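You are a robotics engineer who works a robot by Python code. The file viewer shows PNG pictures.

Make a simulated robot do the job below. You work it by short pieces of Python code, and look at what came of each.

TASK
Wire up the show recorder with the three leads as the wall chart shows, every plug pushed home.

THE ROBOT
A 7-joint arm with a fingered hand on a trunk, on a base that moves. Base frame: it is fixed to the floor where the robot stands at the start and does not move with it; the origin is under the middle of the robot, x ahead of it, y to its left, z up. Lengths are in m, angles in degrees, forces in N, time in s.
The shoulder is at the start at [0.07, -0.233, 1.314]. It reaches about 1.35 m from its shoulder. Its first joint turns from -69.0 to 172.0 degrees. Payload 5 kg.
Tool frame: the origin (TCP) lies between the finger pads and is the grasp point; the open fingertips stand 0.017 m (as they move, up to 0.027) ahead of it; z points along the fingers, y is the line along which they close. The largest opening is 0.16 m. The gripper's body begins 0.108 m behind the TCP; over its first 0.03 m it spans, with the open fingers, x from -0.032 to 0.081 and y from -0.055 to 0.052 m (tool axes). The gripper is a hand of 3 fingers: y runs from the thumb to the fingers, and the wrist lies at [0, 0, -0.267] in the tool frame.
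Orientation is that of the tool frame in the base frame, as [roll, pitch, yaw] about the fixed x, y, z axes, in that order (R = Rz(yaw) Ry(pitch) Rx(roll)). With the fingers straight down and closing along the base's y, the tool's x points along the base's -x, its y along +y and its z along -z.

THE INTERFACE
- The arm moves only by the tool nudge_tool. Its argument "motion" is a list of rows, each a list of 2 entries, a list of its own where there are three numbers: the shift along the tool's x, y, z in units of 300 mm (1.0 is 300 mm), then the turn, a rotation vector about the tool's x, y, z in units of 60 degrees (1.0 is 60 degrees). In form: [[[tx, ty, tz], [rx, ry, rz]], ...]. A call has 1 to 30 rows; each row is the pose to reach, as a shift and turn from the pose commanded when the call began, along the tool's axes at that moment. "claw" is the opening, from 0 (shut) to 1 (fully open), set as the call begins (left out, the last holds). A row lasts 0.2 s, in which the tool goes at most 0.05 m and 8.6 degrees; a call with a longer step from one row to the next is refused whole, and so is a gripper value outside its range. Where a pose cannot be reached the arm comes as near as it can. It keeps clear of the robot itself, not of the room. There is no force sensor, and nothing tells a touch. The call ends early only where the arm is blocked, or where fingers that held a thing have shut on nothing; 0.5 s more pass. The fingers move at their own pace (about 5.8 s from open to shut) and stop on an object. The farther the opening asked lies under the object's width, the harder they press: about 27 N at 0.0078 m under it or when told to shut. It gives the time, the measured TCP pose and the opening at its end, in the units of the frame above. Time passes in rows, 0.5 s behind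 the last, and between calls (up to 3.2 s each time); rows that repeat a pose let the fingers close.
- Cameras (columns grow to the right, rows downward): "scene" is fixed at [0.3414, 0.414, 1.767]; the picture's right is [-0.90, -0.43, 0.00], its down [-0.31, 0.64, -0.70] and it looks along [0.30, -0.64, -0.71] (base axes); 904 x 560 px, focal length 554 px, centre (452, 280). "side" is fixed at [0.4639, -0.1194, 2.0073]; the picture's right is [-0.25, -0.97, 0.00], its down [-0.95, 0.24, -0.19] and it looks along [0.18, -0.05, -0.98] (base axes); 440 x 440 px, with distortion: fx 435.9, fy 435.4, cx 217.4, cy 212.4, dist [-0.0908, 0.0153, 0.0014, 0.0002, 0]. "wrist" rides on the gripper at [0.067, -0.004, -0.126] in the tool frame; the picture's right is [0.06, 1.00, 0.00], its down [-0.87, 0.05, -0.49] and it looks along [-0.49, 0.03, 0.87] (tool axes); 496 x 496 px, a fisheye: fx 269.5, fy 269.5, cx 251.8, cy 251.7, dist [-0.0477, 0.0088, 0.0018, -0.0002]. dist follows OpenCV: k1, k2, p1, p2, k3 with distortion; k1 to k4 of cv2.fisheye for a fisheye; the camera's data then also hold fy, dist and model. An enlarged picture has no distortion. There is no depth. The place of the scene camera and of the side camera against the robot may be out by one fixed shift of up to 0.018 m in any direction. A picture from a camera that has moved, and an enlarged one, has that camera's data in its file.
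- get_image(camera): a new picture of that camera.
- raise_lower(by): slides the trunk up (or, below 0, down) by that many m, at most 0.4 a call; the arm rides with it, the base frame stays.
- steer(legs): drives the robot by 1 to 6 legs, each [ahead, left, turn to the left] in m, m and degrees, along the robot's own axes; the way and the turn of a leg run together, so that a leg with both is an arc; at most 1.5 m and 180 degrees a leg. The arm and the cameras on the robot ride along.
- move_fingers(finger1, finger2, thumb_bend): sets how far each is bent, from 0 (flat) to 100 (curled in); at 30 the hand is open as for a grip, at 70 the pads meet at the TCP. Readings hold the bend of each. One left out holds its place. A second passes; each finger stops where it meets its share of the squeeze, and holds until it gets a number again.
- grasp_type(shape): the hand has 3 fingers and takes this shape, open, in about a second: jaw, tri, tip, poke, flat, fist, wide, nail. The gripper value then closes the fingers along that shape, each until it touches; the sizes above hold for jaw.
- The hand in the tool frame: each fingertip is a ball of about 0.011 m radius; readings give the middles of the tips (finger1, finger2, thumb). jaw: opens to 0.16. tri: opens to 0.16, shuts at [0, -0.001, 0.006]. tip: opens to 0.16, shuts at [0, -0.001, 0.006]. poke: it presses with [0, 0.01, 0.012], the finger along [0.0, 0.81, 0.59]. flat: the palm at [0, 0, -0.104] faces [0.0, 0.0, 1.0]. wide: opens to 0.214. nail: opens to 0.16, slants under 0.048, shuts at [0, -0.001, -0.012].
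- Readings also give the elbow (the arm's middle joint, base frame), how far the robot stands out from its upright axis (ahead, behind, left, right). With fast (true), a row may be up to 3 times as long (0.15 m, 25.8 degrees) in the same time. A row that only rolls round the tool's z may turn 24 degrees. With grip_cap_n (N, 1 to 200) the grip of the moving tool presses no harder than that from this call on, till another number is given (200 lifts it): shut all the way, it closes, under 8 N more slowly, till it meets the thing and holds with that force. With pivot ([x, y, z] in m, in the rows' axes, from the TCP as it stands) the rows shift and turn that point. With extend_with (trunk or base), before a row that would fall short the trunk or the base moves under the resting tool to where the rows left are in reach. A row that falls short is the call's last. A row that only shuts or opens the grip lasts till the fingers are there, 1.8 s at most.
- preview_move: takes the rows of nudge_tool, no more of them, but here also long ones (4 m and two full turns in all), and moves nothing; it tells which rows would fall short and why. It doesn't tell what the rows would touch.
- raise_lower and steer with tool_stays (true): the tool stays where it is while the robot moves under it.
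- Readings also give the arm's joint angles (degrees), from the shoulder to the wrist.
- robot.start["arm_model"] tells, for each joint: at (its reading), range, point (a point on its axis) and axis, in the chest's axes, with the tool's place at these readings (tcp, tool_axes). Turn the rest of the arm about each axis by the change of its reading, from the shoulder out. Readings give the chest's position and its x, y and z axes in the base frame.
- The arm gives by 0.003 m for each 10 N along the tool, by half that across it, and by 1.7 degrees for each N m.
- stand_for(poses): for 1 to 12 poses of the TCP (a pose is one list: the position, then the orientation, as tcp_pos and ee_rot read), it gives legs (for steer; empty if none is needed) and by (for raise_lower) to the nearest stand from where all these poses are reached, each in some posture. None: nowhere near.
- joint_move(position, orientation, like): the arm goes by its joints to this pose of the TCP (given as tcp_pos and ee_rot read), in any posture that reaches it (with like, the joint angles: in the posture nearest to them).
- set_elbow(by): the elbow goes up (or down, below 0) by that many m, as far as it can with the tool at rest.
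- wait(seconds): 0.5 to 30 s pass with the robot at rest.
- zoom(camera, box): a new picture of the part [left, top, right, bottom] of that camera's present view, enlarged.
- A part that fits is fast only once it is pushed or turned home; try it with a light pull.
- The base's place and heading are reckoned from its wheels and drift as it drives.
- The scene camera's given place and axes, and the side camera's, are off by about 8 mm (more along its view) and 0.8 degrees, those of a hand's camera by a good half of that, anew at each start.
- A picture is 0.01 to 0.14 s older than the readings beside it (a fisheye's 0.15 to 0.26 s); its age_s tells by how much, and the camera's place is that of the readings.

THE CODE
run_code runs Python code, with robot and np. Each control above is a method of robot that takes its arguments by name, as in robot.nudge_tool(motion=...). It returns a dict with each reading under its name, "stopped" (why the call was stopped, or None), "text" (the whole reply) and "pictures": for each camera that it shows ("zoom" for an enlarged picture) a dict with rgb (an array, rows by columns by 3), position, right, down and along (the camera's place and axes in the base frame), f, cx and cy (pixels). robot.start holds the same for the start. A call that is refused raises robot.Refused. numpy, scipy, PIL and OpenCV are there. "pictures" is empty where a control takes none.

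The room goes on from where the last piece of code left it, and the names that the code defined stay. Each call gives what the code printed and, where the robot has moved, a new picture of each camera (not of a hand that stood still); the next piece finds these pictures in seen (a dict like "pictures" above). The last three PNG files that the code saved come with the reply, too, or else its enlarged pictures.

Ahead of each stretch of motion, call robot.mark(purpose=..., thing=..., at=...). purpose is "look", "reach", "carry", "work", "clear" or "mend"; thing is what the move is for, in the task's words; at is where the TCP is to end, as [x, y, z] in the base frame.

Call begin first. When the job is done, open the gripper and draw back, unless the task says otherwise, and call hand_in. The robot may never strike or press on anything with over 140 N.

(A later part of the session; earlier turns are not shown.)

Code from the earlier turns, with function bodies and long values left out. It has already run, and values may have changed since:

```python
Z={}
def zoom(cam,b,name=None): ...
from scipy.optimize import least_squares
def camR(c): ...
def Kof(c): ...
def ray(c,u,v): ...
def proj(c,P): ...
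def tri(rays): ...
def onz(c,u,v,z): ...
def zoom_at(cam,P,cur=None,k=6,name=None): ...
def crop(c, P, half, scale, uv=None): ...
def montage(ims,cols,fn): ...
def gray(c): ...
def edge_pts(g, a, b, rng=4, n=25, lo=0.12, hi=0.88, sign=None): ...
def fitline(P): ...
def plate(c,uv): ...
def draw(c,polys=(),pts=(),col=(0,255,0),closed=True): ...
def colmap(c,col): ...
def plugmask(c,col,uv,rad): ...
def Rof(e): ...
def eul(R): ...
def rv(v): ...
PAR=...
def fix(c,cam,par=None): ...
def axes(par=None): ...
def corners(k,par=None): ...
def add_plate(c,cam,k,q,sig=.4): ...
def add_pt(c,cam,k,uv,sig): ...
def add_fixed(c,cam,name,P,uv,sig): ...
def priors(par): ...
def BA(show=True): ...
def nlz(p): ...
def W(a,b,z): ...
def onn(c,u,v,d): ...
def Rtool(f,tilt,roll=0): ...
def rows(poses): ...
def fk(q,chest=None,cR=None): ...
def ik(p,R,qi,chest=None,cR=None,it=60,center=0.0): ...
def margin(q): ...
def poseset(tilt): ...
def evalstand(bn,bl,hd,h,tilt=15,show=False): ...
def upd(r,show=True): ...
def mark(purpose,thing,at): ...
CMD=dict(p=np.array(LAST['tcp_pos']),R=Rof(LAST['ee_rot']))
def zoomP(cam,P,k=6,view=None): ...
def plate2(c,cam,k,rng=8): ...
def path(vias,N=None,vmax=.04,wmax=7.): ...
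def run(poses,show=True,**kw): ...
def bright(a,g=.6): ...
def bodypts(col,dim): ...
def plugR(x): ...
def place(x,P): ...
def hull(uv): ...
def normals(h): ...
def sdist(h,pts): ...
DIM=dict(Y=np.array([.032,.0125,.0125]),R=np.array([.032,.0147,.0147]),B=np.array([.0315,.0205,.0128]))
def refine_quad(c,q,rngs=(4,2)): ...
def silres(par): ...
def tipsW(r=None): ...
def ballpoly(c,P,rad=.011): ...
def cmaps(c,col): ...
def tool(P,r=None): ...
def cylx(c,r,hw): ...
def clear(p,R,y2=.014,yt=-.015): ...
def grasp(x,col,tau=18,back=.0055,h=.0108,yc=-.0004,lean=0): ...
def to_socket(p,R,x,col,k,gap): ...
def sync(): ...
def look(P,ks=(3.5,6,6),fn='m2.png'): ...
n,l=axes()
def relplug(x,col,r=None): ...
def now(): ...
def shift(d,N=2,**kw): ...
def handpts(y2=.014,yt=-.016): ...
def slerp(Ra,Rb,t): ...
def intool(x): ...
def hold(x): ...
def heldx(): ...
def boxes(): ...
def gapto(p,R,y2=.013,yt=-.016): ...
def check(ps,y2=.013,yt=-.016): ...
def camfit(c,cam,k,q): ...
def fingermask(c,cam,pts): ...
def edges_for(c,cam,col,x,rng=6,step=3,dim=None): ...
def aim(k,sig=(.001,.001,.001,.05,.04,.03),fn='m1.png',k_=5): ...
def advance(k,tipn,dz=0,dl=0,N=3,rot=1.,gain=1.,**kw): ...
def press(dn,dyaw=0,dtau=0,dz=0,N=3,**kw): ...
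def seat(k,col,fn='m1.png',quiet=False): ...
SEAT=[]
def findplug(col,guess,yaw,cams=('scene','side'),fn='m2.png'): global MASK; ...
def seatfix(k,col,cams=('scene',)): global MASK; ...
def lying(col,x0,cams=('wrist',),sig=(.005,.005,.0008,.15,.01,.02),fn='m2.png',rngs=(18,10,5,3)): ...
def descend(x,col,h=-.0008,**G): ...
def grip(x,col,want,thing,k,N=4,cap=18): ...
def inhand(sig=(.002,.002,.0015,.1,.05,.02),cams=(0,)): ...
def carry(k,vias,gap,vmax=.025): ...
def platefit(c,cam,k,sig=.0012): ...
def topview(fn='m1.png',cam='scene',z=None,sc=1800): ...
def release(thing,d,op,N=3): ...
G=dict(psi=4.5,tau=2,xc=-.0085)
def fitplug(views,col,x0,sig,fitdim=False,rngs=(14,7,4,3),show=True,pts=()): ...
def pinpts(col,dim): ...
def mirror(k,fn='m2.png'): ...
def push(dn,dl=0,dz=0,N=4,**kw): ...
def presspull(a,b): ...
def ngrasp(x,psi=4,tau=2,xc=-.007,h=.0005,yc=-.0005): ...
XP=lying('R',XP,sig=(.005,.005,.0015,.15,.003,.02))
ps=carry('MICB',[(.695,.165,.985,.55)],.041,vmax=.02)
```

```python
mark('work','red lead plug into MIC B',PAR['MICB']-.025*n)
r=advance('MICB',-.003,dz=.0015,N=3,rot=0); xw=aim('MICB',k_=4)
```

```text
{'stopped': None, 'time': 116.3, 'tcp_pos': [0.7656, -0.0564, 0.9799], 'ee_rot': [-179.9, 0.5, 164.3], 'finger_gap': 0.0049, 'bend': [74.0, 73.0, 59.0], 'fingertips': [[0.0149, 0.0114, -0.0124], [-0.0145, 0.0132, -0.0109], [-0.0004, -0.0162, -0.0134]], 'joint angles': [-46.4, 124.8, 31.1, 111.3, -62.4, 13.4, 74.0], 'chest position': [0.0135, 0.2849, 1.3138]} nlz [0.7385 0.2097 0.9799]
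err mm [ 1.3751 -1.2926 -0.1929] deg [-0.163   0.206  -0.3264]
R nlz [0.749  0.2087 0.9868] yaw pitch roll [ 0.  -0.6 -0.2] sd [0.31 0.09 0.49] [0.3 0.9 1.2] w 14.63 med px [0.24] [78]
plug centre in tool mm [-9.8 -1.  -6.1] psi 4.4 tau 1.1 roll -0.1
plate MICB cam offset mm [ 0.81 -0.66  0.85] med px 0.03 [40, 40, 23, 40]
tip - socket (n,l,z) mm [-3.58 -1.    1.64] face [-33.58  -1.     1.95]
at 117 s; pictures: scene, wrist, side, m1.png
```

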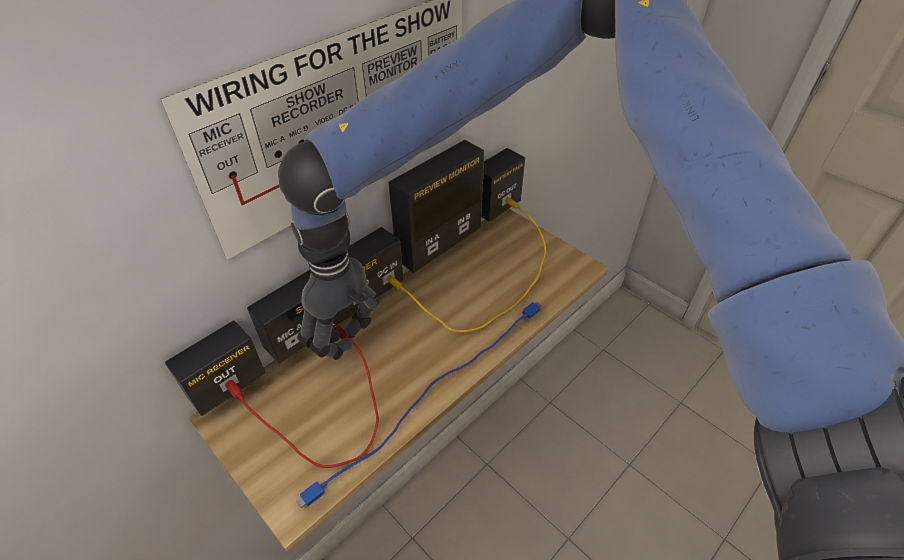

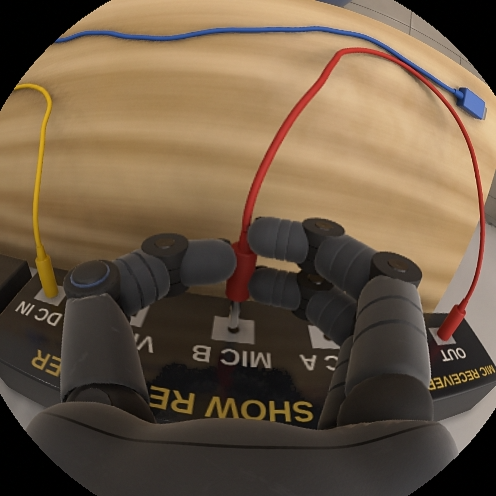

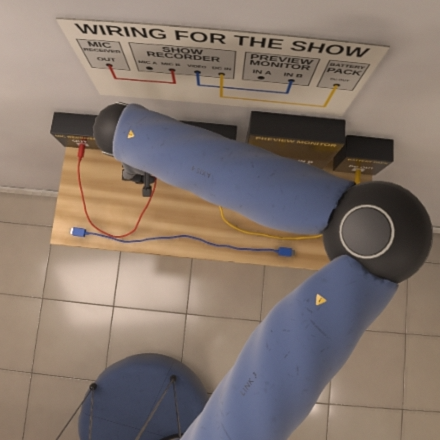

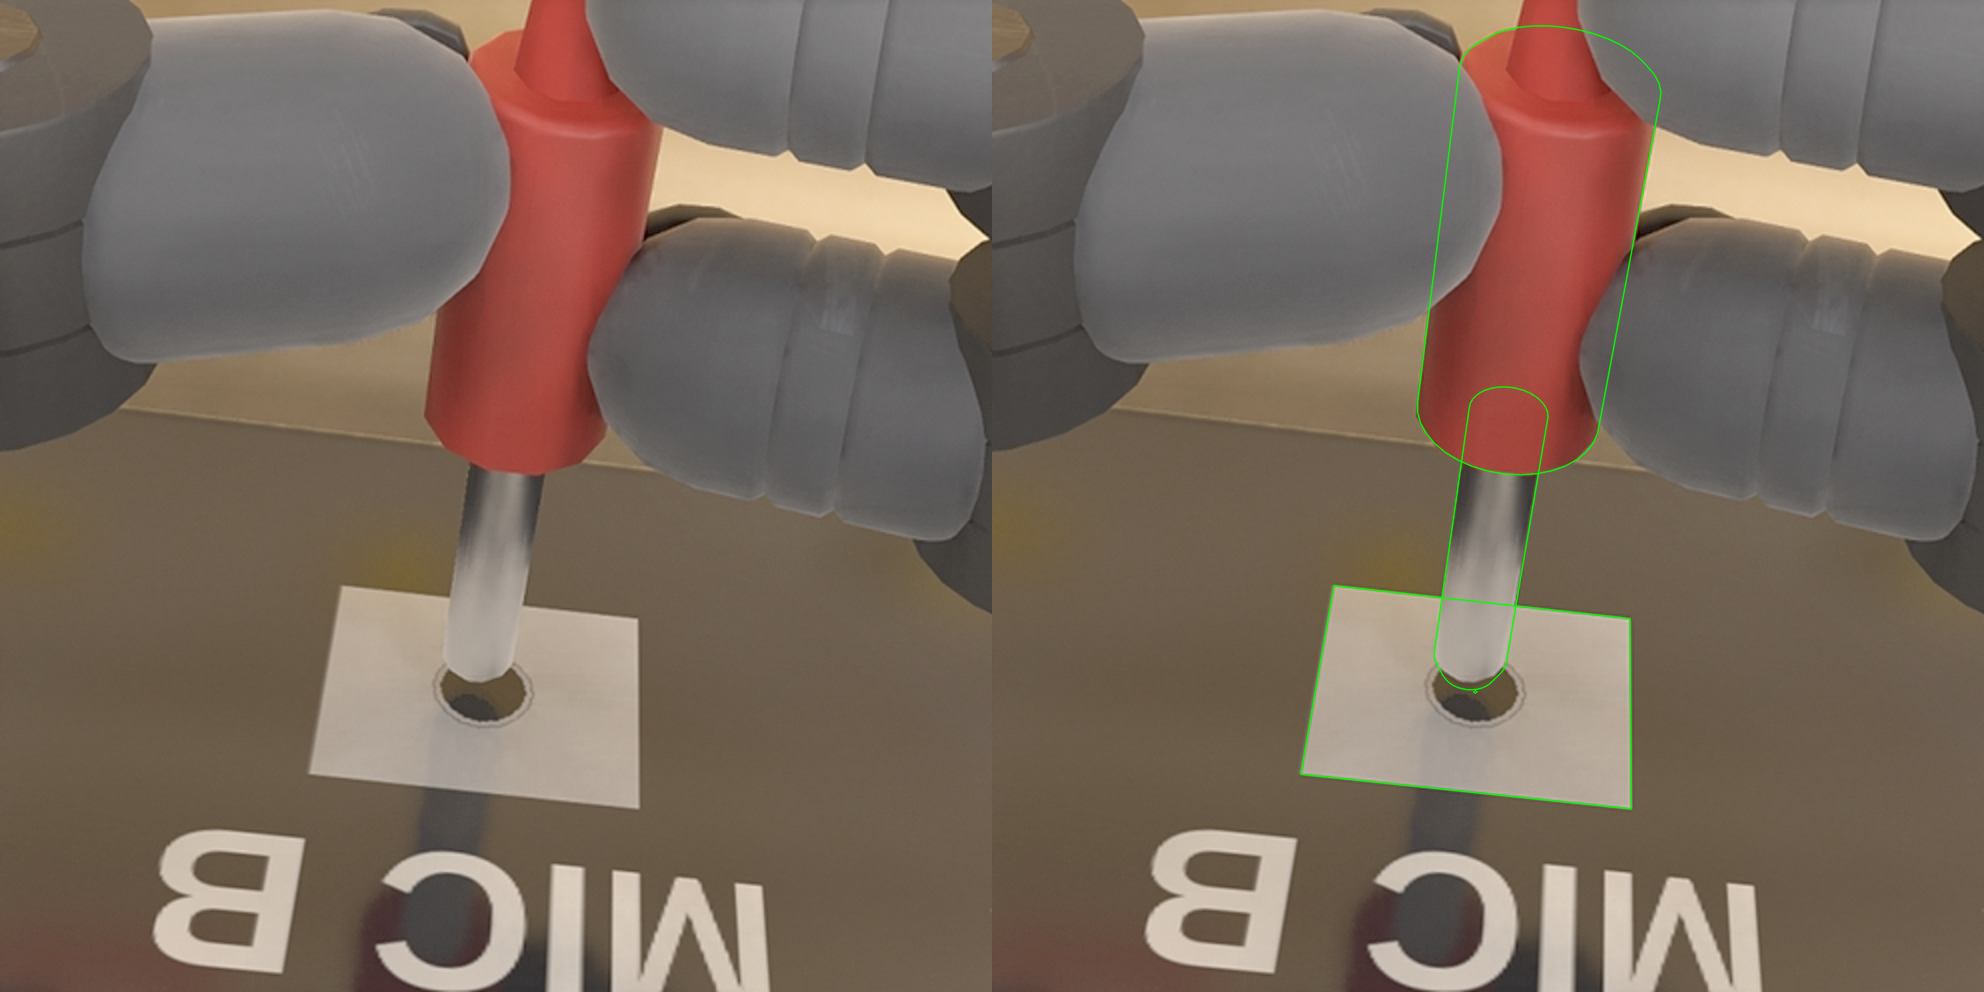

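```python
def push(dn,dl=0,dz=0,N=4,first=.001,**kw):
    p0=CMD['p'].copy(); s=([first] if first else [])+list(np.linspace(first,dn,N+1)[1:]); return run([(p0+W(d,dl,dz),CMD['R']) for d in s],**kw)
r=push(.012,.001,.0004,N=4); xw=aim('MICB',k_=4)
```

```text
{'stopped': None, 'time': 118.0, 'tcp_pos': [0.7792, -0.0601, 0.9804], 'ee_rot': [-179.9, 0.5, 164.3], 'finger_gap': 0.0049, 'bend': [74.0, 73.0, 59.0], 'fingertips': [[0.0149, 0.0114, -0.0124], [-0.0145, 0.0132, -0.0109], [-0.0004, -0.0162, -0.0134]], 'joint angles': [-47.3, 125.1, 31.9, 109.4, -62.7, 14.0, 72.8], 'chest position': [0.0134, 0.2849, 1.3136]} nlz [0.7525 0.2109 0.9804]
err mm [ 3.419  -1.1015 -0.0929] deg [-0.163   0.206  -0.3264]
R nlz [0.7611 0.2111 0.9859] yaw pitch roll [-0.3 -1.1 -0.3] sd [0.32 0.09 0.5 ] [0.2 0.9 1.2] w 14.59 med px [0.22] [79]
plug centre in tool mm [-9.8 -1.1 -5.9] psi 4.8 tau 1.5 roll -0.2
plate MICB cam offset mm [ 0.31 -1.8   2.04] med px 0.03 [35, 40, 17, 40]
tip - socket (n,l,z) mm [ 8.02 -0.02  1.59] face [-21.98   0.12   2.14]
at 118 s; pictures: scene, wrist, side, m1.png
```

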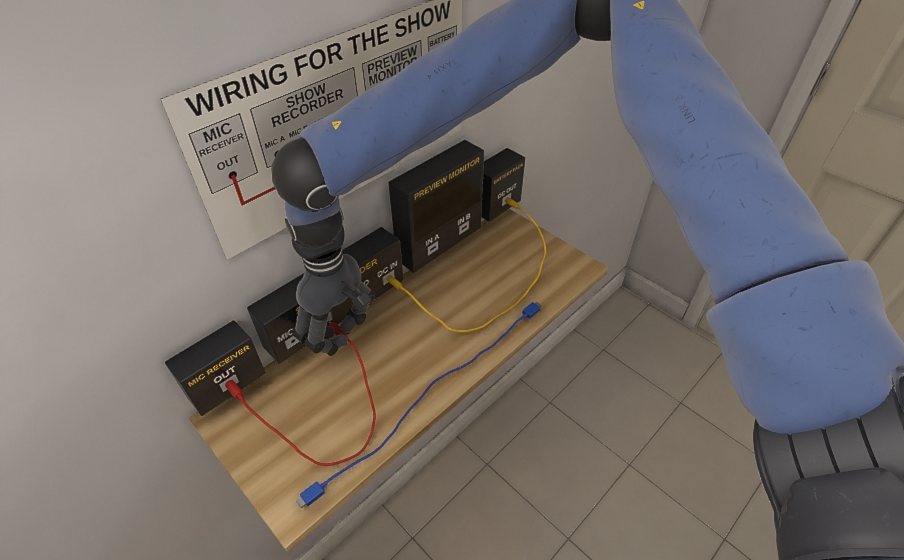

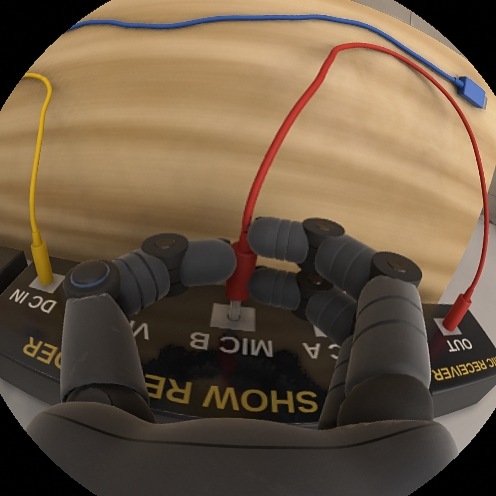

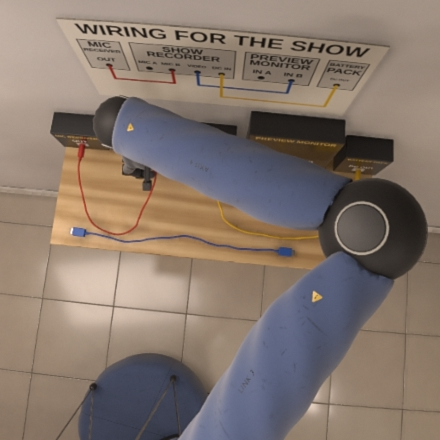

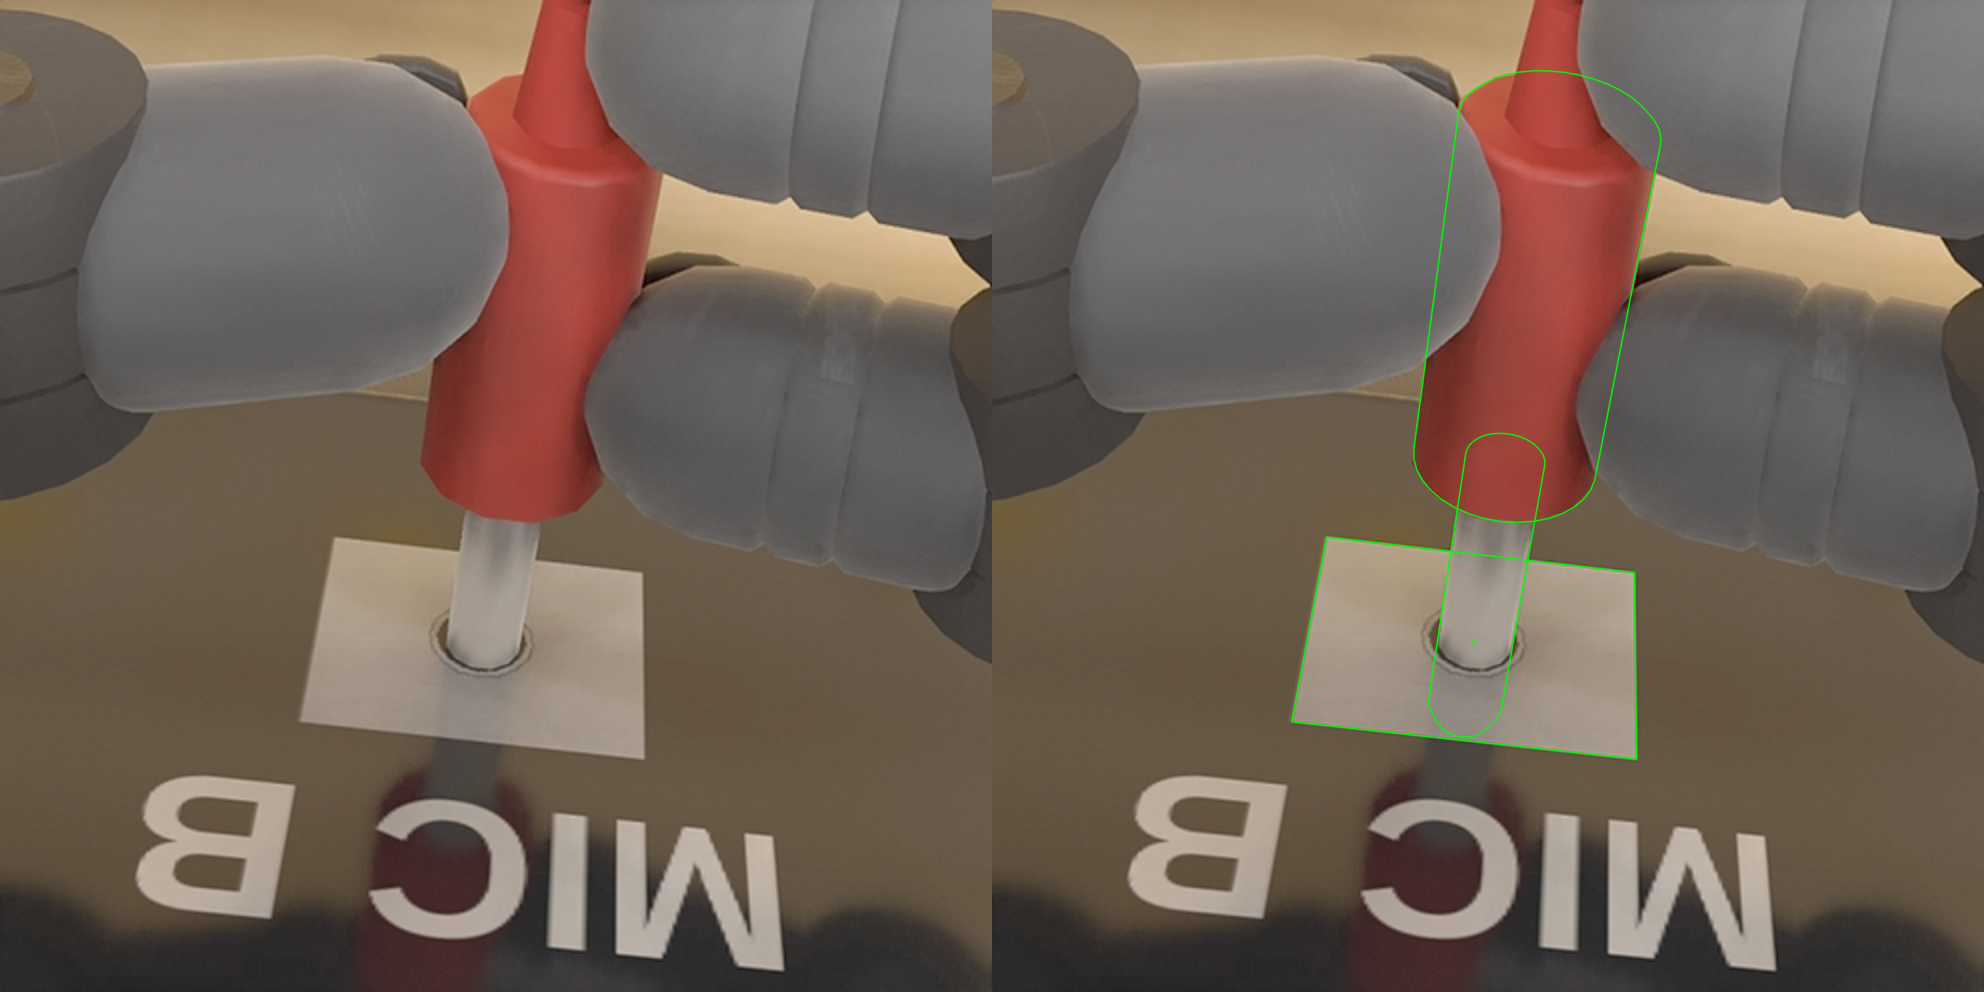

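```python
r=push(.0275,-.0001,-.0003,N=8,first=0); SEAT.clear(); seat('MICB','R',fn='m2.png')
```

```text
{'stopped': None, 'time': 119.8, 'tcp_pos': [0.7991, -0.0675, 0.9797], 'ee_rot': [-179.9, 0.4, 164.3], 'finger_gap': 0.0042, 'bend': [75.0, 73.0, 59.0], 'fingertips': [[0.0152, 0.0098, -0.0132], [-0.015, 0.0133, -0.0119], [-0.0006, -0.0158, -0.013]], 'joint angles': [-48.3, 126.3, 31.6, 106.0, -62.1, 15.5, 70.8], 'chest position': [0.0112, 0.2877, 1.3132]} nlz [0.7737 0.2108 0.9797]
err mm [-2.85   -1.1241 -0.4929] deg [-0.1362  0.3024 -0.3262]
plate MICB cam offset mm [ 0.63 -1.15  0.59] med px 0.08 [21, 21, 0, 0]
face - plate mm [-0.25 -0.4  -0.25] tcp [0.7745 0.2093 0.9812] cmd [0.7766 0.2119 0.9802]
at 120 s; pictures: scene, wrist, side, m2.png
```

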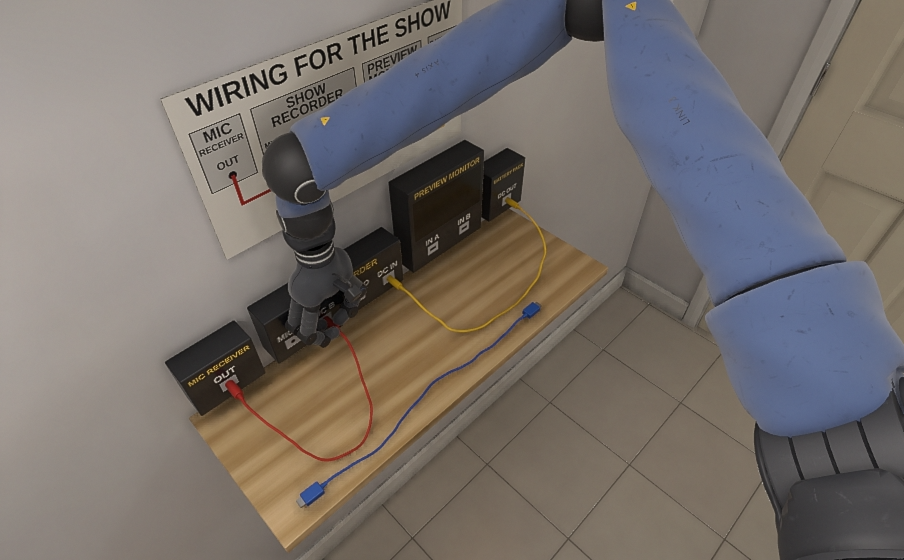

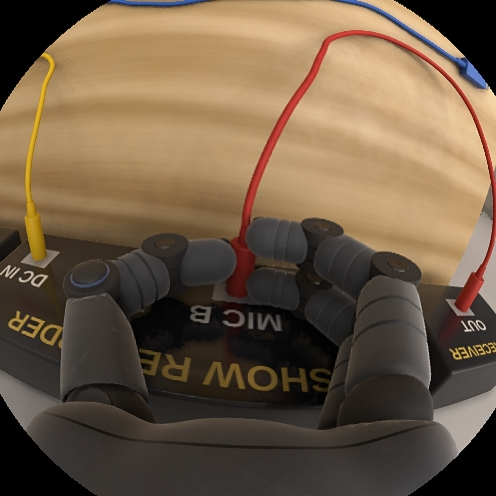

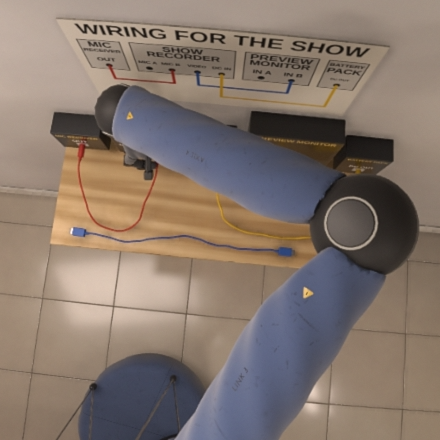

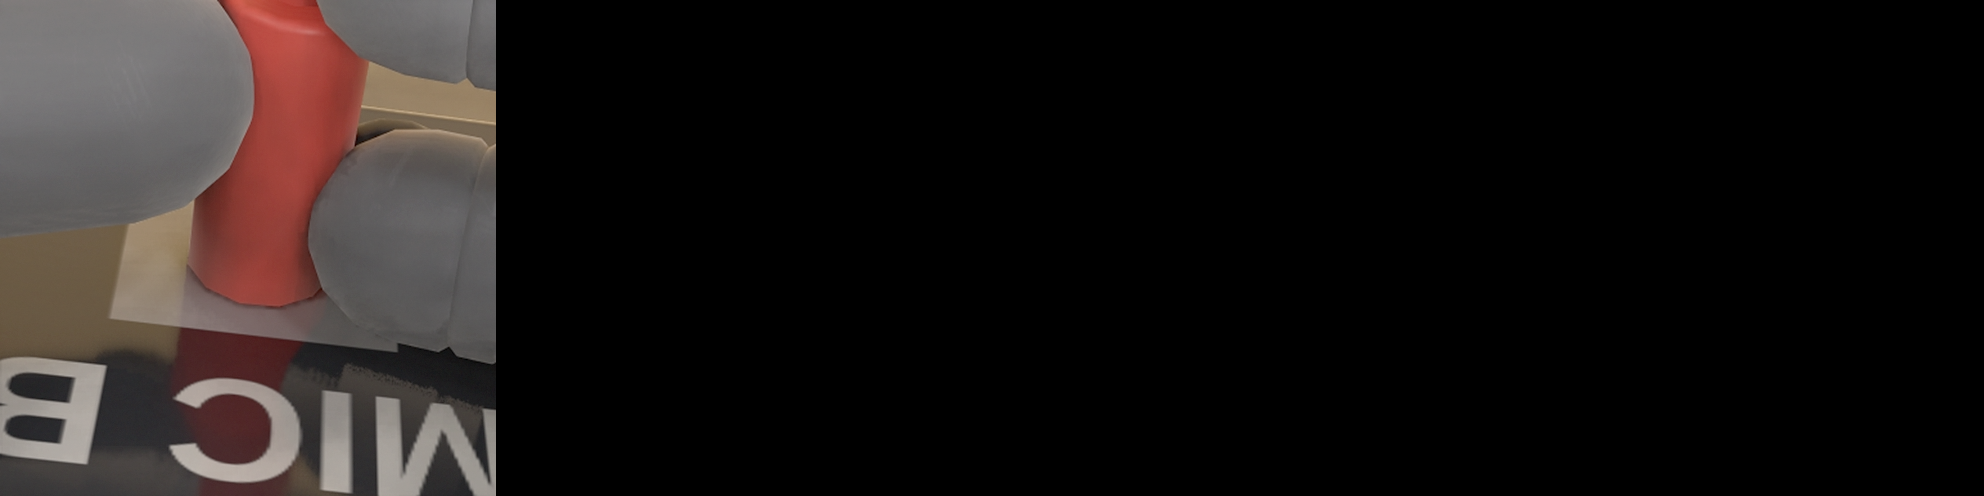

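```python
r=press(.003,1,1,N=2); seat('MICB','R',fn='m2.png')
```

```text
{'stopped': None, 'time': 120.5, 'tcp_pos': [0.8004, -0.0681, 0.9793], 'ee_rot': [-179.8, 1.5, 165.4], 'finger_gap': 0.0042, 'bend': [74.0, 73.0, 59.0], 'fingertips': [[0.0145, 0.0102, -0.0124], [-0.015, 0.0133, -0.0119], [-0.0006, -0.0158, -0.013]], 'joint angles': [-48.2, 126.2, 31.4, 106.3, -61.7, 14.4, 70.0], 'chest position': [0.0103, 0.2877, 1.3146]} nlz [0.7752 0.2107 0.9793]
err mm [-4.526  -1.0718 -0.7231] deg [-0.1769  0.2014 -0.2322]
plate MICB cam offset mm [ 0.38 -1.5   0.34] med px 0.11 [14, 16, 0, 0]
face - plate mm [0.4 0.2 0.2] tcp [0.7758 0.209  0.9819] cmd [0.7797 0.2117 0.98  ]
at 121 s; pictures: scene, wrist, side, m2.png
```

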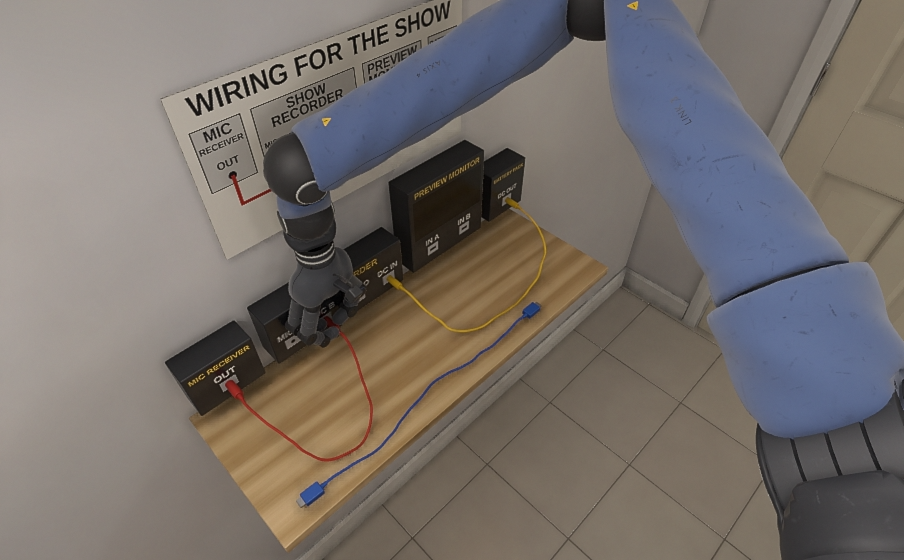

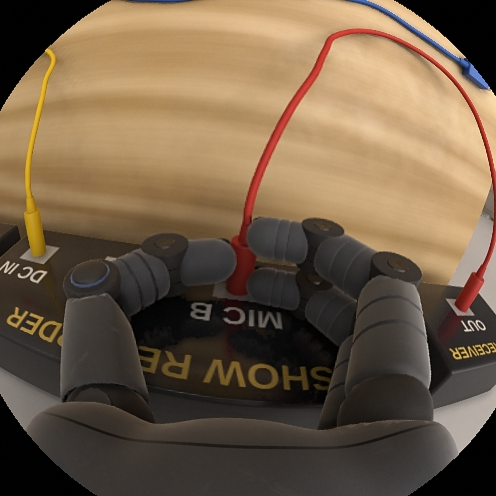

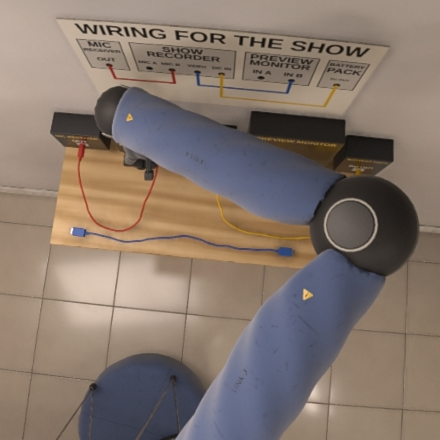

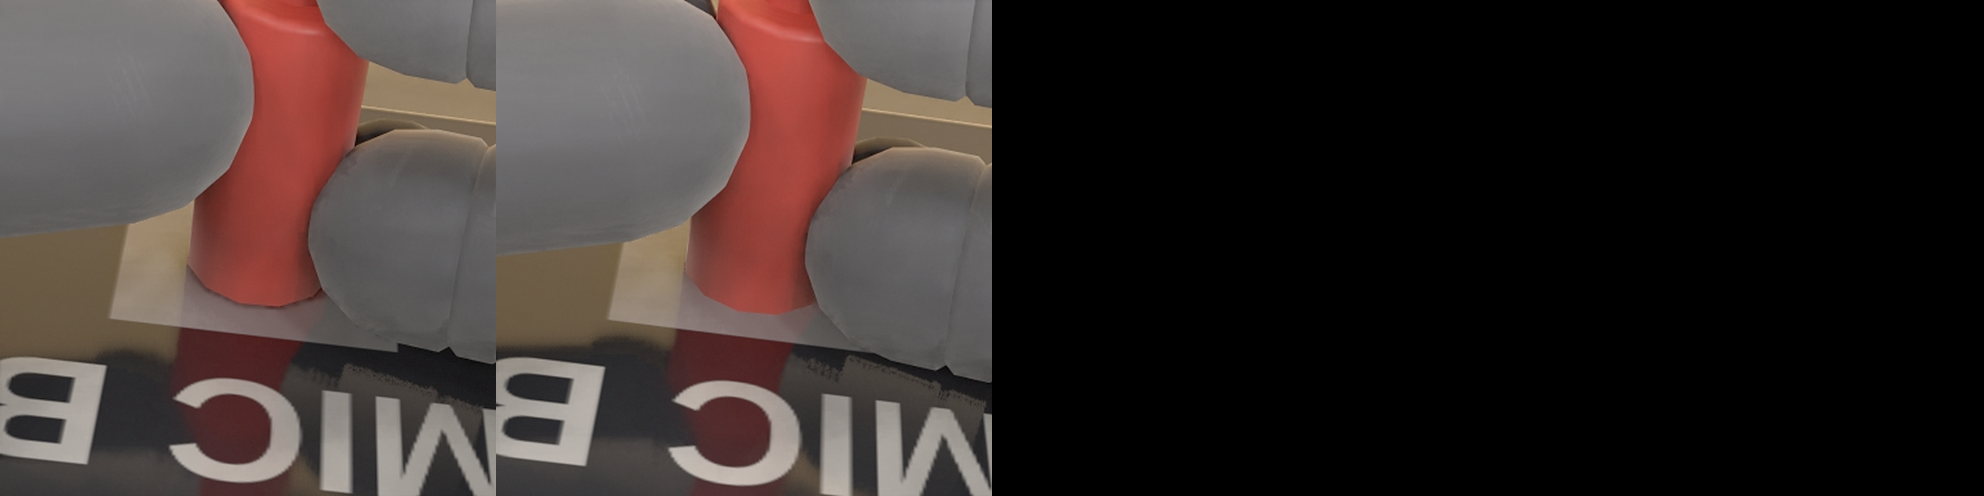

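```python
r=press(-.0097,-1,-1,N=4); seat('MICB','R',fn='m2.png'); topview()
```

```text
{'stopped': None, 'time': 121.6, 'tcp_pos': [0.8, -0.0665, 0.9791], 'ee_rot': [-179.8, 0.7, 164.4], 'finger_gap': 0.0041, 'bend': [74.0, 74.0, 59.0], 'fingertips': [[0.0146, 0.0098, -0.0132], [-0.0147, 0.0123, -0.0125], [-0.0006, -0.0158, -0.013]], 'joint angles': [-48.0, 126.2, 31.5, 106.5, -62.0, 15.0, 71.2], 'chest position': [0.0141, 0.2858, 1.3131]} nlz [0.7742 0.212  0.9791]
err mm [ 4.3523  0.124  -1.0929] deg [-0.313   0.0399 -0.2279]
plate MICB cam offset mm [ 1.79 -2.04  1.59] med px 0.07 [13, 16, 0, 0]
face - plate mm [0.45 0.25 0.35] tcp [0.7754 0.2096 0.9824] cmd [0.7699 0.2119 0.9802]
at 122 s; pictures: scene, wrist, side, m2.png, m1.png
```

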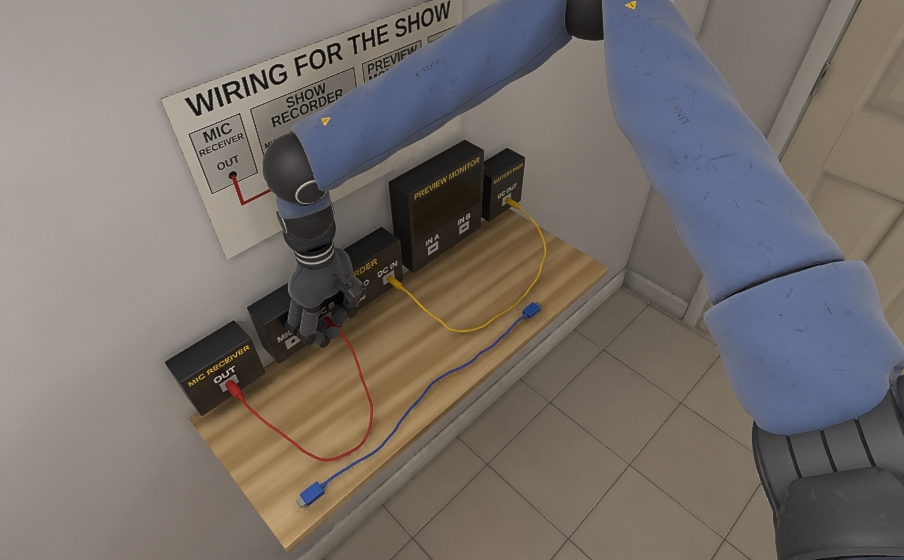

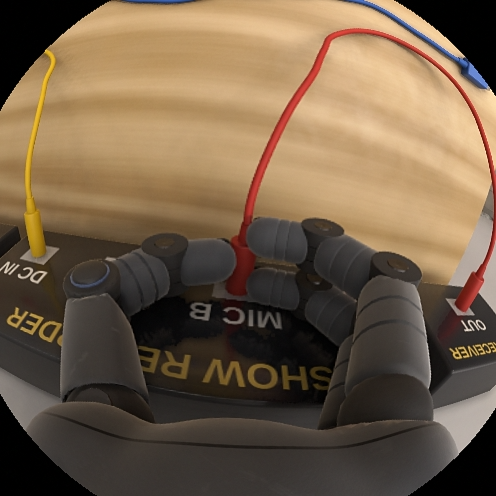

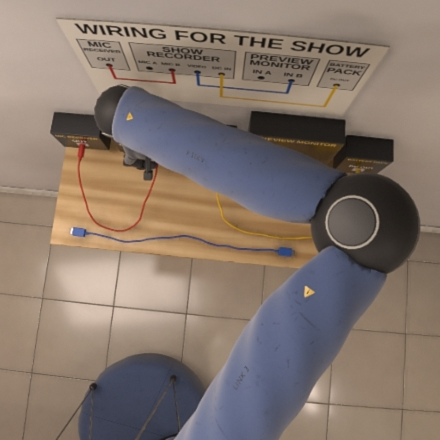

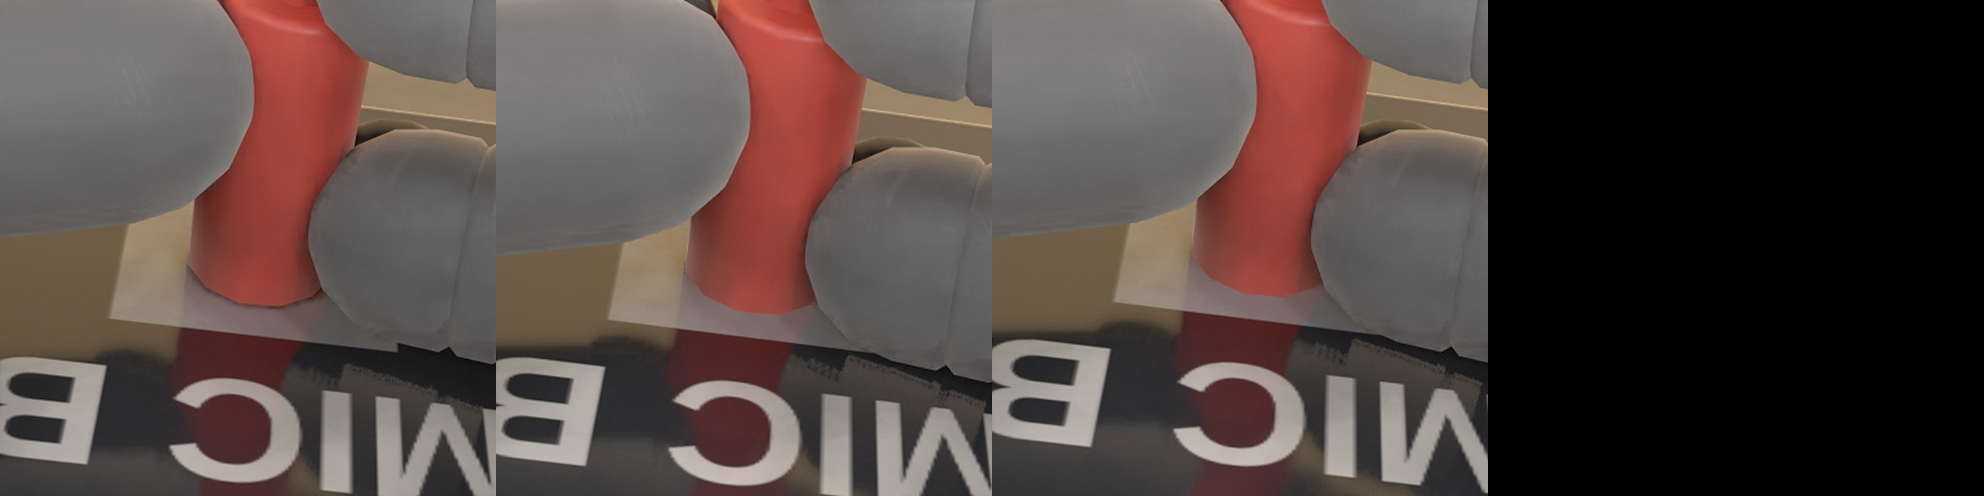

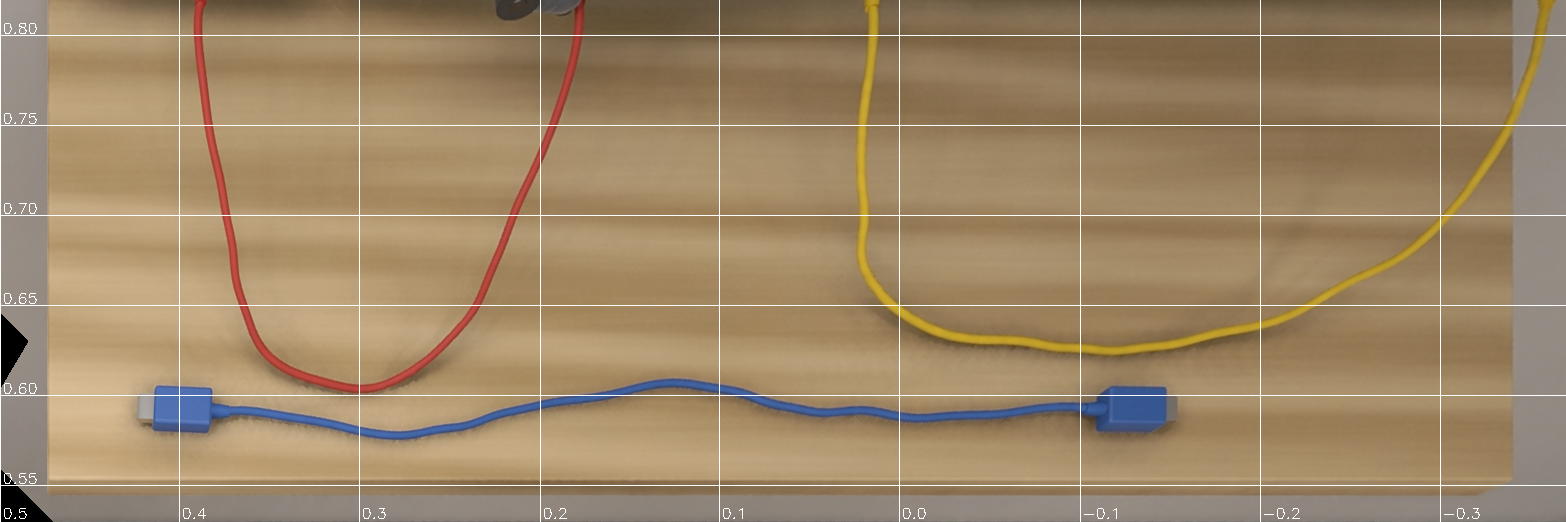

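```python
XP=findplug('B',PAR['B2'][:3],-90)
for tau in(5,7,9):
    p,R=ngrasp(XP,psi=3,tau=tau,xc=-.0085,h=.001); print(tau,gapto(*to_socket(p,R,XP,'B','INB',0),.019,-.022))
r=release('red lead plug in MIC B',(.001,-.0005,0),.031)
GB=dict(psi=3,tau=8,xc=-.008); p,R=ngrasp(XP,**GB); sync(); a=nlz(CMD['p']); R0=CMD['R']
ps=path([(W(a[0]-.012,a[1],a[2]+.032),R0),(W(.68,.07,1.035),slerp(R0,R,.45)),(p+[0,0,.024],R)],vmax=.035); check(ps,.026,-.028)
mark('reach','blue lead plug',p); r=run(ps)
im=seatfix('MICB','R',('scene','side')); im+=seatfix('DCIN','Y',('scene','side')); montage(im,4,'m1.png'); XP=lying('B',XP,sig=(.005,.005,.0012,.15,.003,.003))
```

```text
B nlz [ 0.5915 -0.1261  0.9066] yaw pitch roll [-90.9  -0.6  -0.5] sd [0.05 0.1  0.16] [0.3 0.7 0.8] w 20.28 med px [0.13, 0.05] [95, 77]
5 (-0.6, 'palm')
7 (0.6, 'f2d')
9 (0.9, 'f2d')
{'stopped': None, 'time': 122.6, 'tcp_pos': [0.7985, -0.0665, 0.9788], 'ee_rot': [-179.9, 0.7, 164.5], 'finger_gap': 0.0282, 'bend': [67.0, 67.0, 52.0], 'fingertips': [[0.0151, 0.0258, -0.0108], [-0.0147, 0.0267, -0.0118], [-0.0002, -0.0281, -0.0135]], 'joint angles': [-48.0, 126.2, 31.5, 106.5, -62.0, 15.1, 71.1], 'chest position': [0.013, 0.2863, 1.3128]} nlz [0.7728 0.2115 0.9788]
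err mm [ 1.9433  0.1093 -1.3929] deg [-0.2166  0.013  -0.1267]
25 rows; min gap (4.1, 'thm', 0) every row is in reach
{'stopped': None, 'time': 128.0, 'tcp_pos': [0.5135, -0.316, 0.9272], 'ee_rot': [-179.9, 8.1, 71.9], 'finger_gap': 0.0283, 'bend': [67.0, 67.0, 52.0], 'fingertips': [[0.0151, 0.0258, -0.0108], [-0.0147, 0.0267, -0.0118], [-0.0002, -0.0281, -0.0135]], 'joint angles': [8.6, 114.3, -36.0, 126.3, -62.0, 0.2, 147.2], 'chest position': [0.01, 0.2852, 1.3136]} nlz [ 0.5908 -0.1206  0.9272]
err mm [-1.0281 -1.6266  1.8665] deg [-0.0644  0.1251 -0.0971]
MICB face - socket mm [-0.06  0.2  -0.09] yaw pitch roll [-0.4  0.2  0.1]
DCIN face - socket mm [-0.76  0.05 -0.12] yaw pitch roll [0.5 1.7 0. ]
B nlz [ 0.5905 -0.1242  0.9078] yaw pitch roll [-90.9  -0.    0. ] sd [0.17 0.53 0.77] [0.1 0.1 0.1] w 20.54 med px [0.2] [145]
plug centre in tool mm [-3.1 -0.2 19.9] psi 3.0 tau 7.9 roll -0.5
at 128 s; pictures: scene, wrist, side, m1.png, m2.png
```

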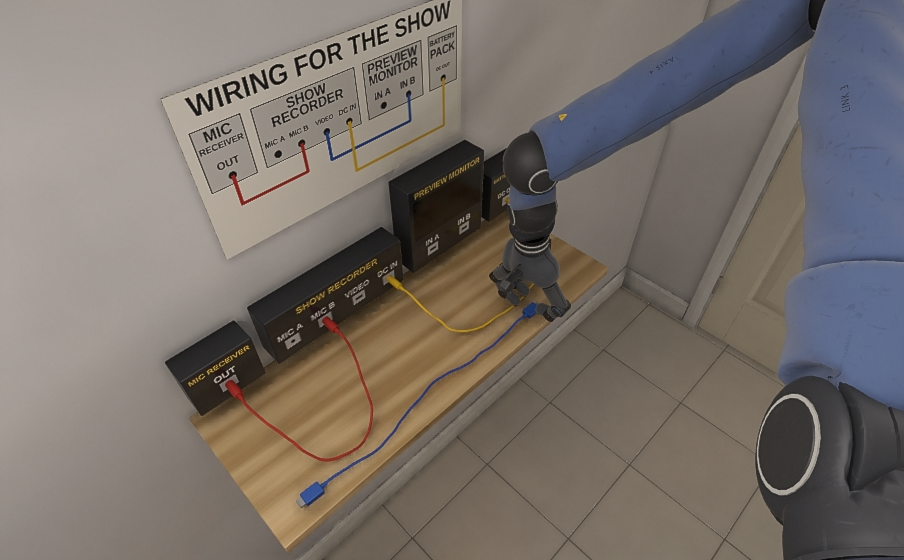

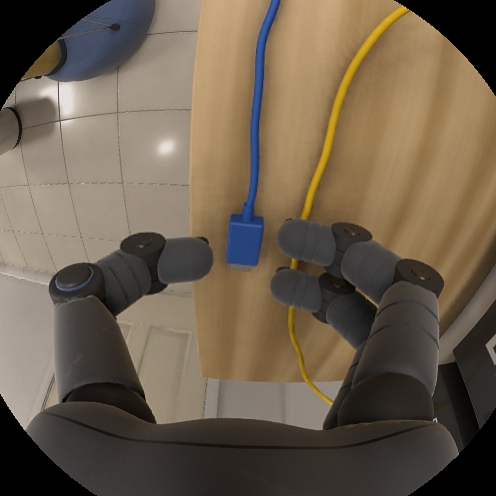

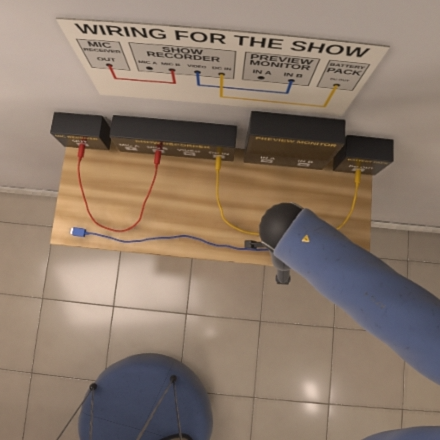

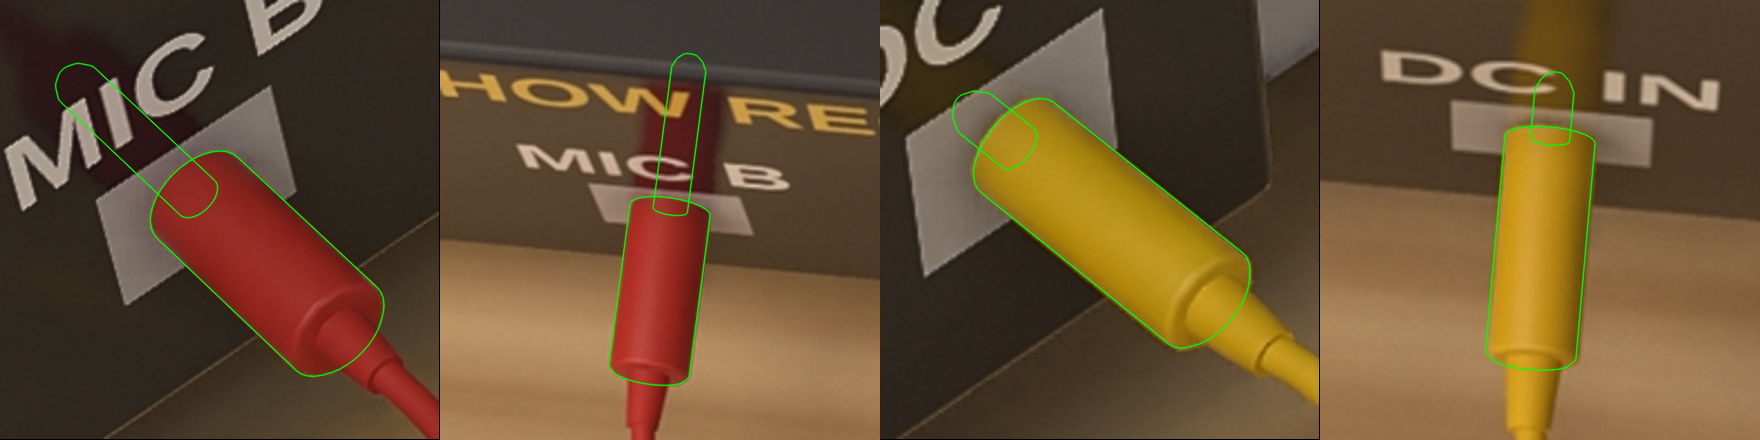

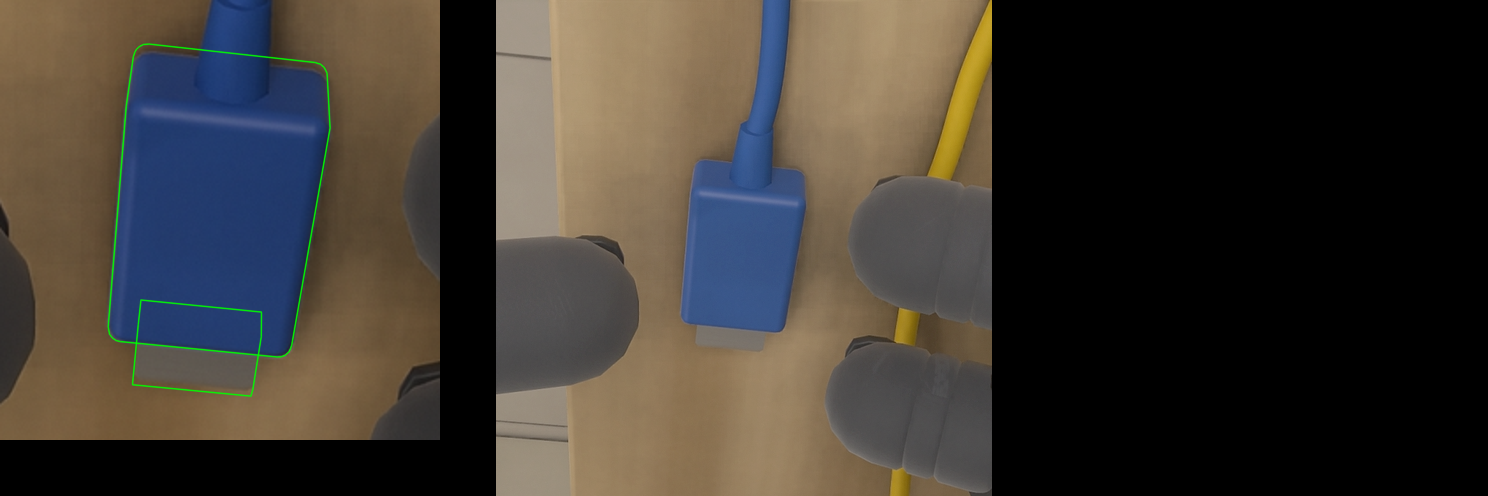

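```python
MASK=False; cw=zoomP('wrist',XP[:3],k=5); x=XP.copy()
VB=[(fix(Z['scene','B1'],'scene'),Z['scene','B1'],'scene',0),(fix(Z['side','B1'],'side'),Z['side','B1'],'side',0),(fix(Z['scene','B2'],'scene'),Z['scene','B2'],'scene',1),(fix(Z['side','B2'],'side'),Z['side','B2'],'side',1),(fix(Z['w2','B2'],'w2'),Z['w2','B2'],'w2',1),(fix(cw,'wrist'),cw,'wrist',2)]
z=np.r_[PAR['B1'][:4],PAR['B2'][:4],XP[:4],DIM['B']]; z0=z.copy()
for rg in(12,6,3):
    E=[edges_for(c,cam,'B',np.r_[z[4*i:4*i+4],0,0],rg if cam=='wrist' else min(rg,4),dim=z[12:]) for fc,c,cam,i in VB]
    f=lambda z:[sdist(hull(proj(fc,place(np.r_[z[4*i:4*i+4],0,0],bodypts('B',z[12:])))),e) for (fc,c,cam,i),e in zip(VB,E)]
    z=least_squares(lambda z:np.concatenate(f(z)+[(z-z0)/.01]),z,x_scale=.001,loss='soft_l1',f_scale=rg/3).x
print(z[12:]*1000,[nlz(z[4*i:4*i+3]) for i in range(3)],[np.round(np.percentile(np.abs(r),[50,90]),2) for r in f(z)]); MASK=True
ims=[]
for fc,c,cam,i in VB:
    xx=np.r_[z[4*i:4*i+4],0,0]; cc=crop(fc,xx[:3],150,2); ims.append(draw(cc,[hull(proj(cc,place(xx,g('B',z[12:])))) for g in(bodypts,pinpts)])['rgb'])
montage(ims,3,'m1.png')
```

```text
[31.4068 20.6197 11.9054] [array([0.5909, 0.3992, 0.9074]), array([ 0.5916, -0.1275,  0.9069]), array([ 0.5905, -0.1247,  0.9079])] [array([0.18, 1.16]), array([0.25, 0.63]), array([0.17, 0.37]), array([0.22, 0.72]), array([0.08, 0.83]), array([0.21, 0.5 ])]
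at 128 s; pictures: m1.png
```

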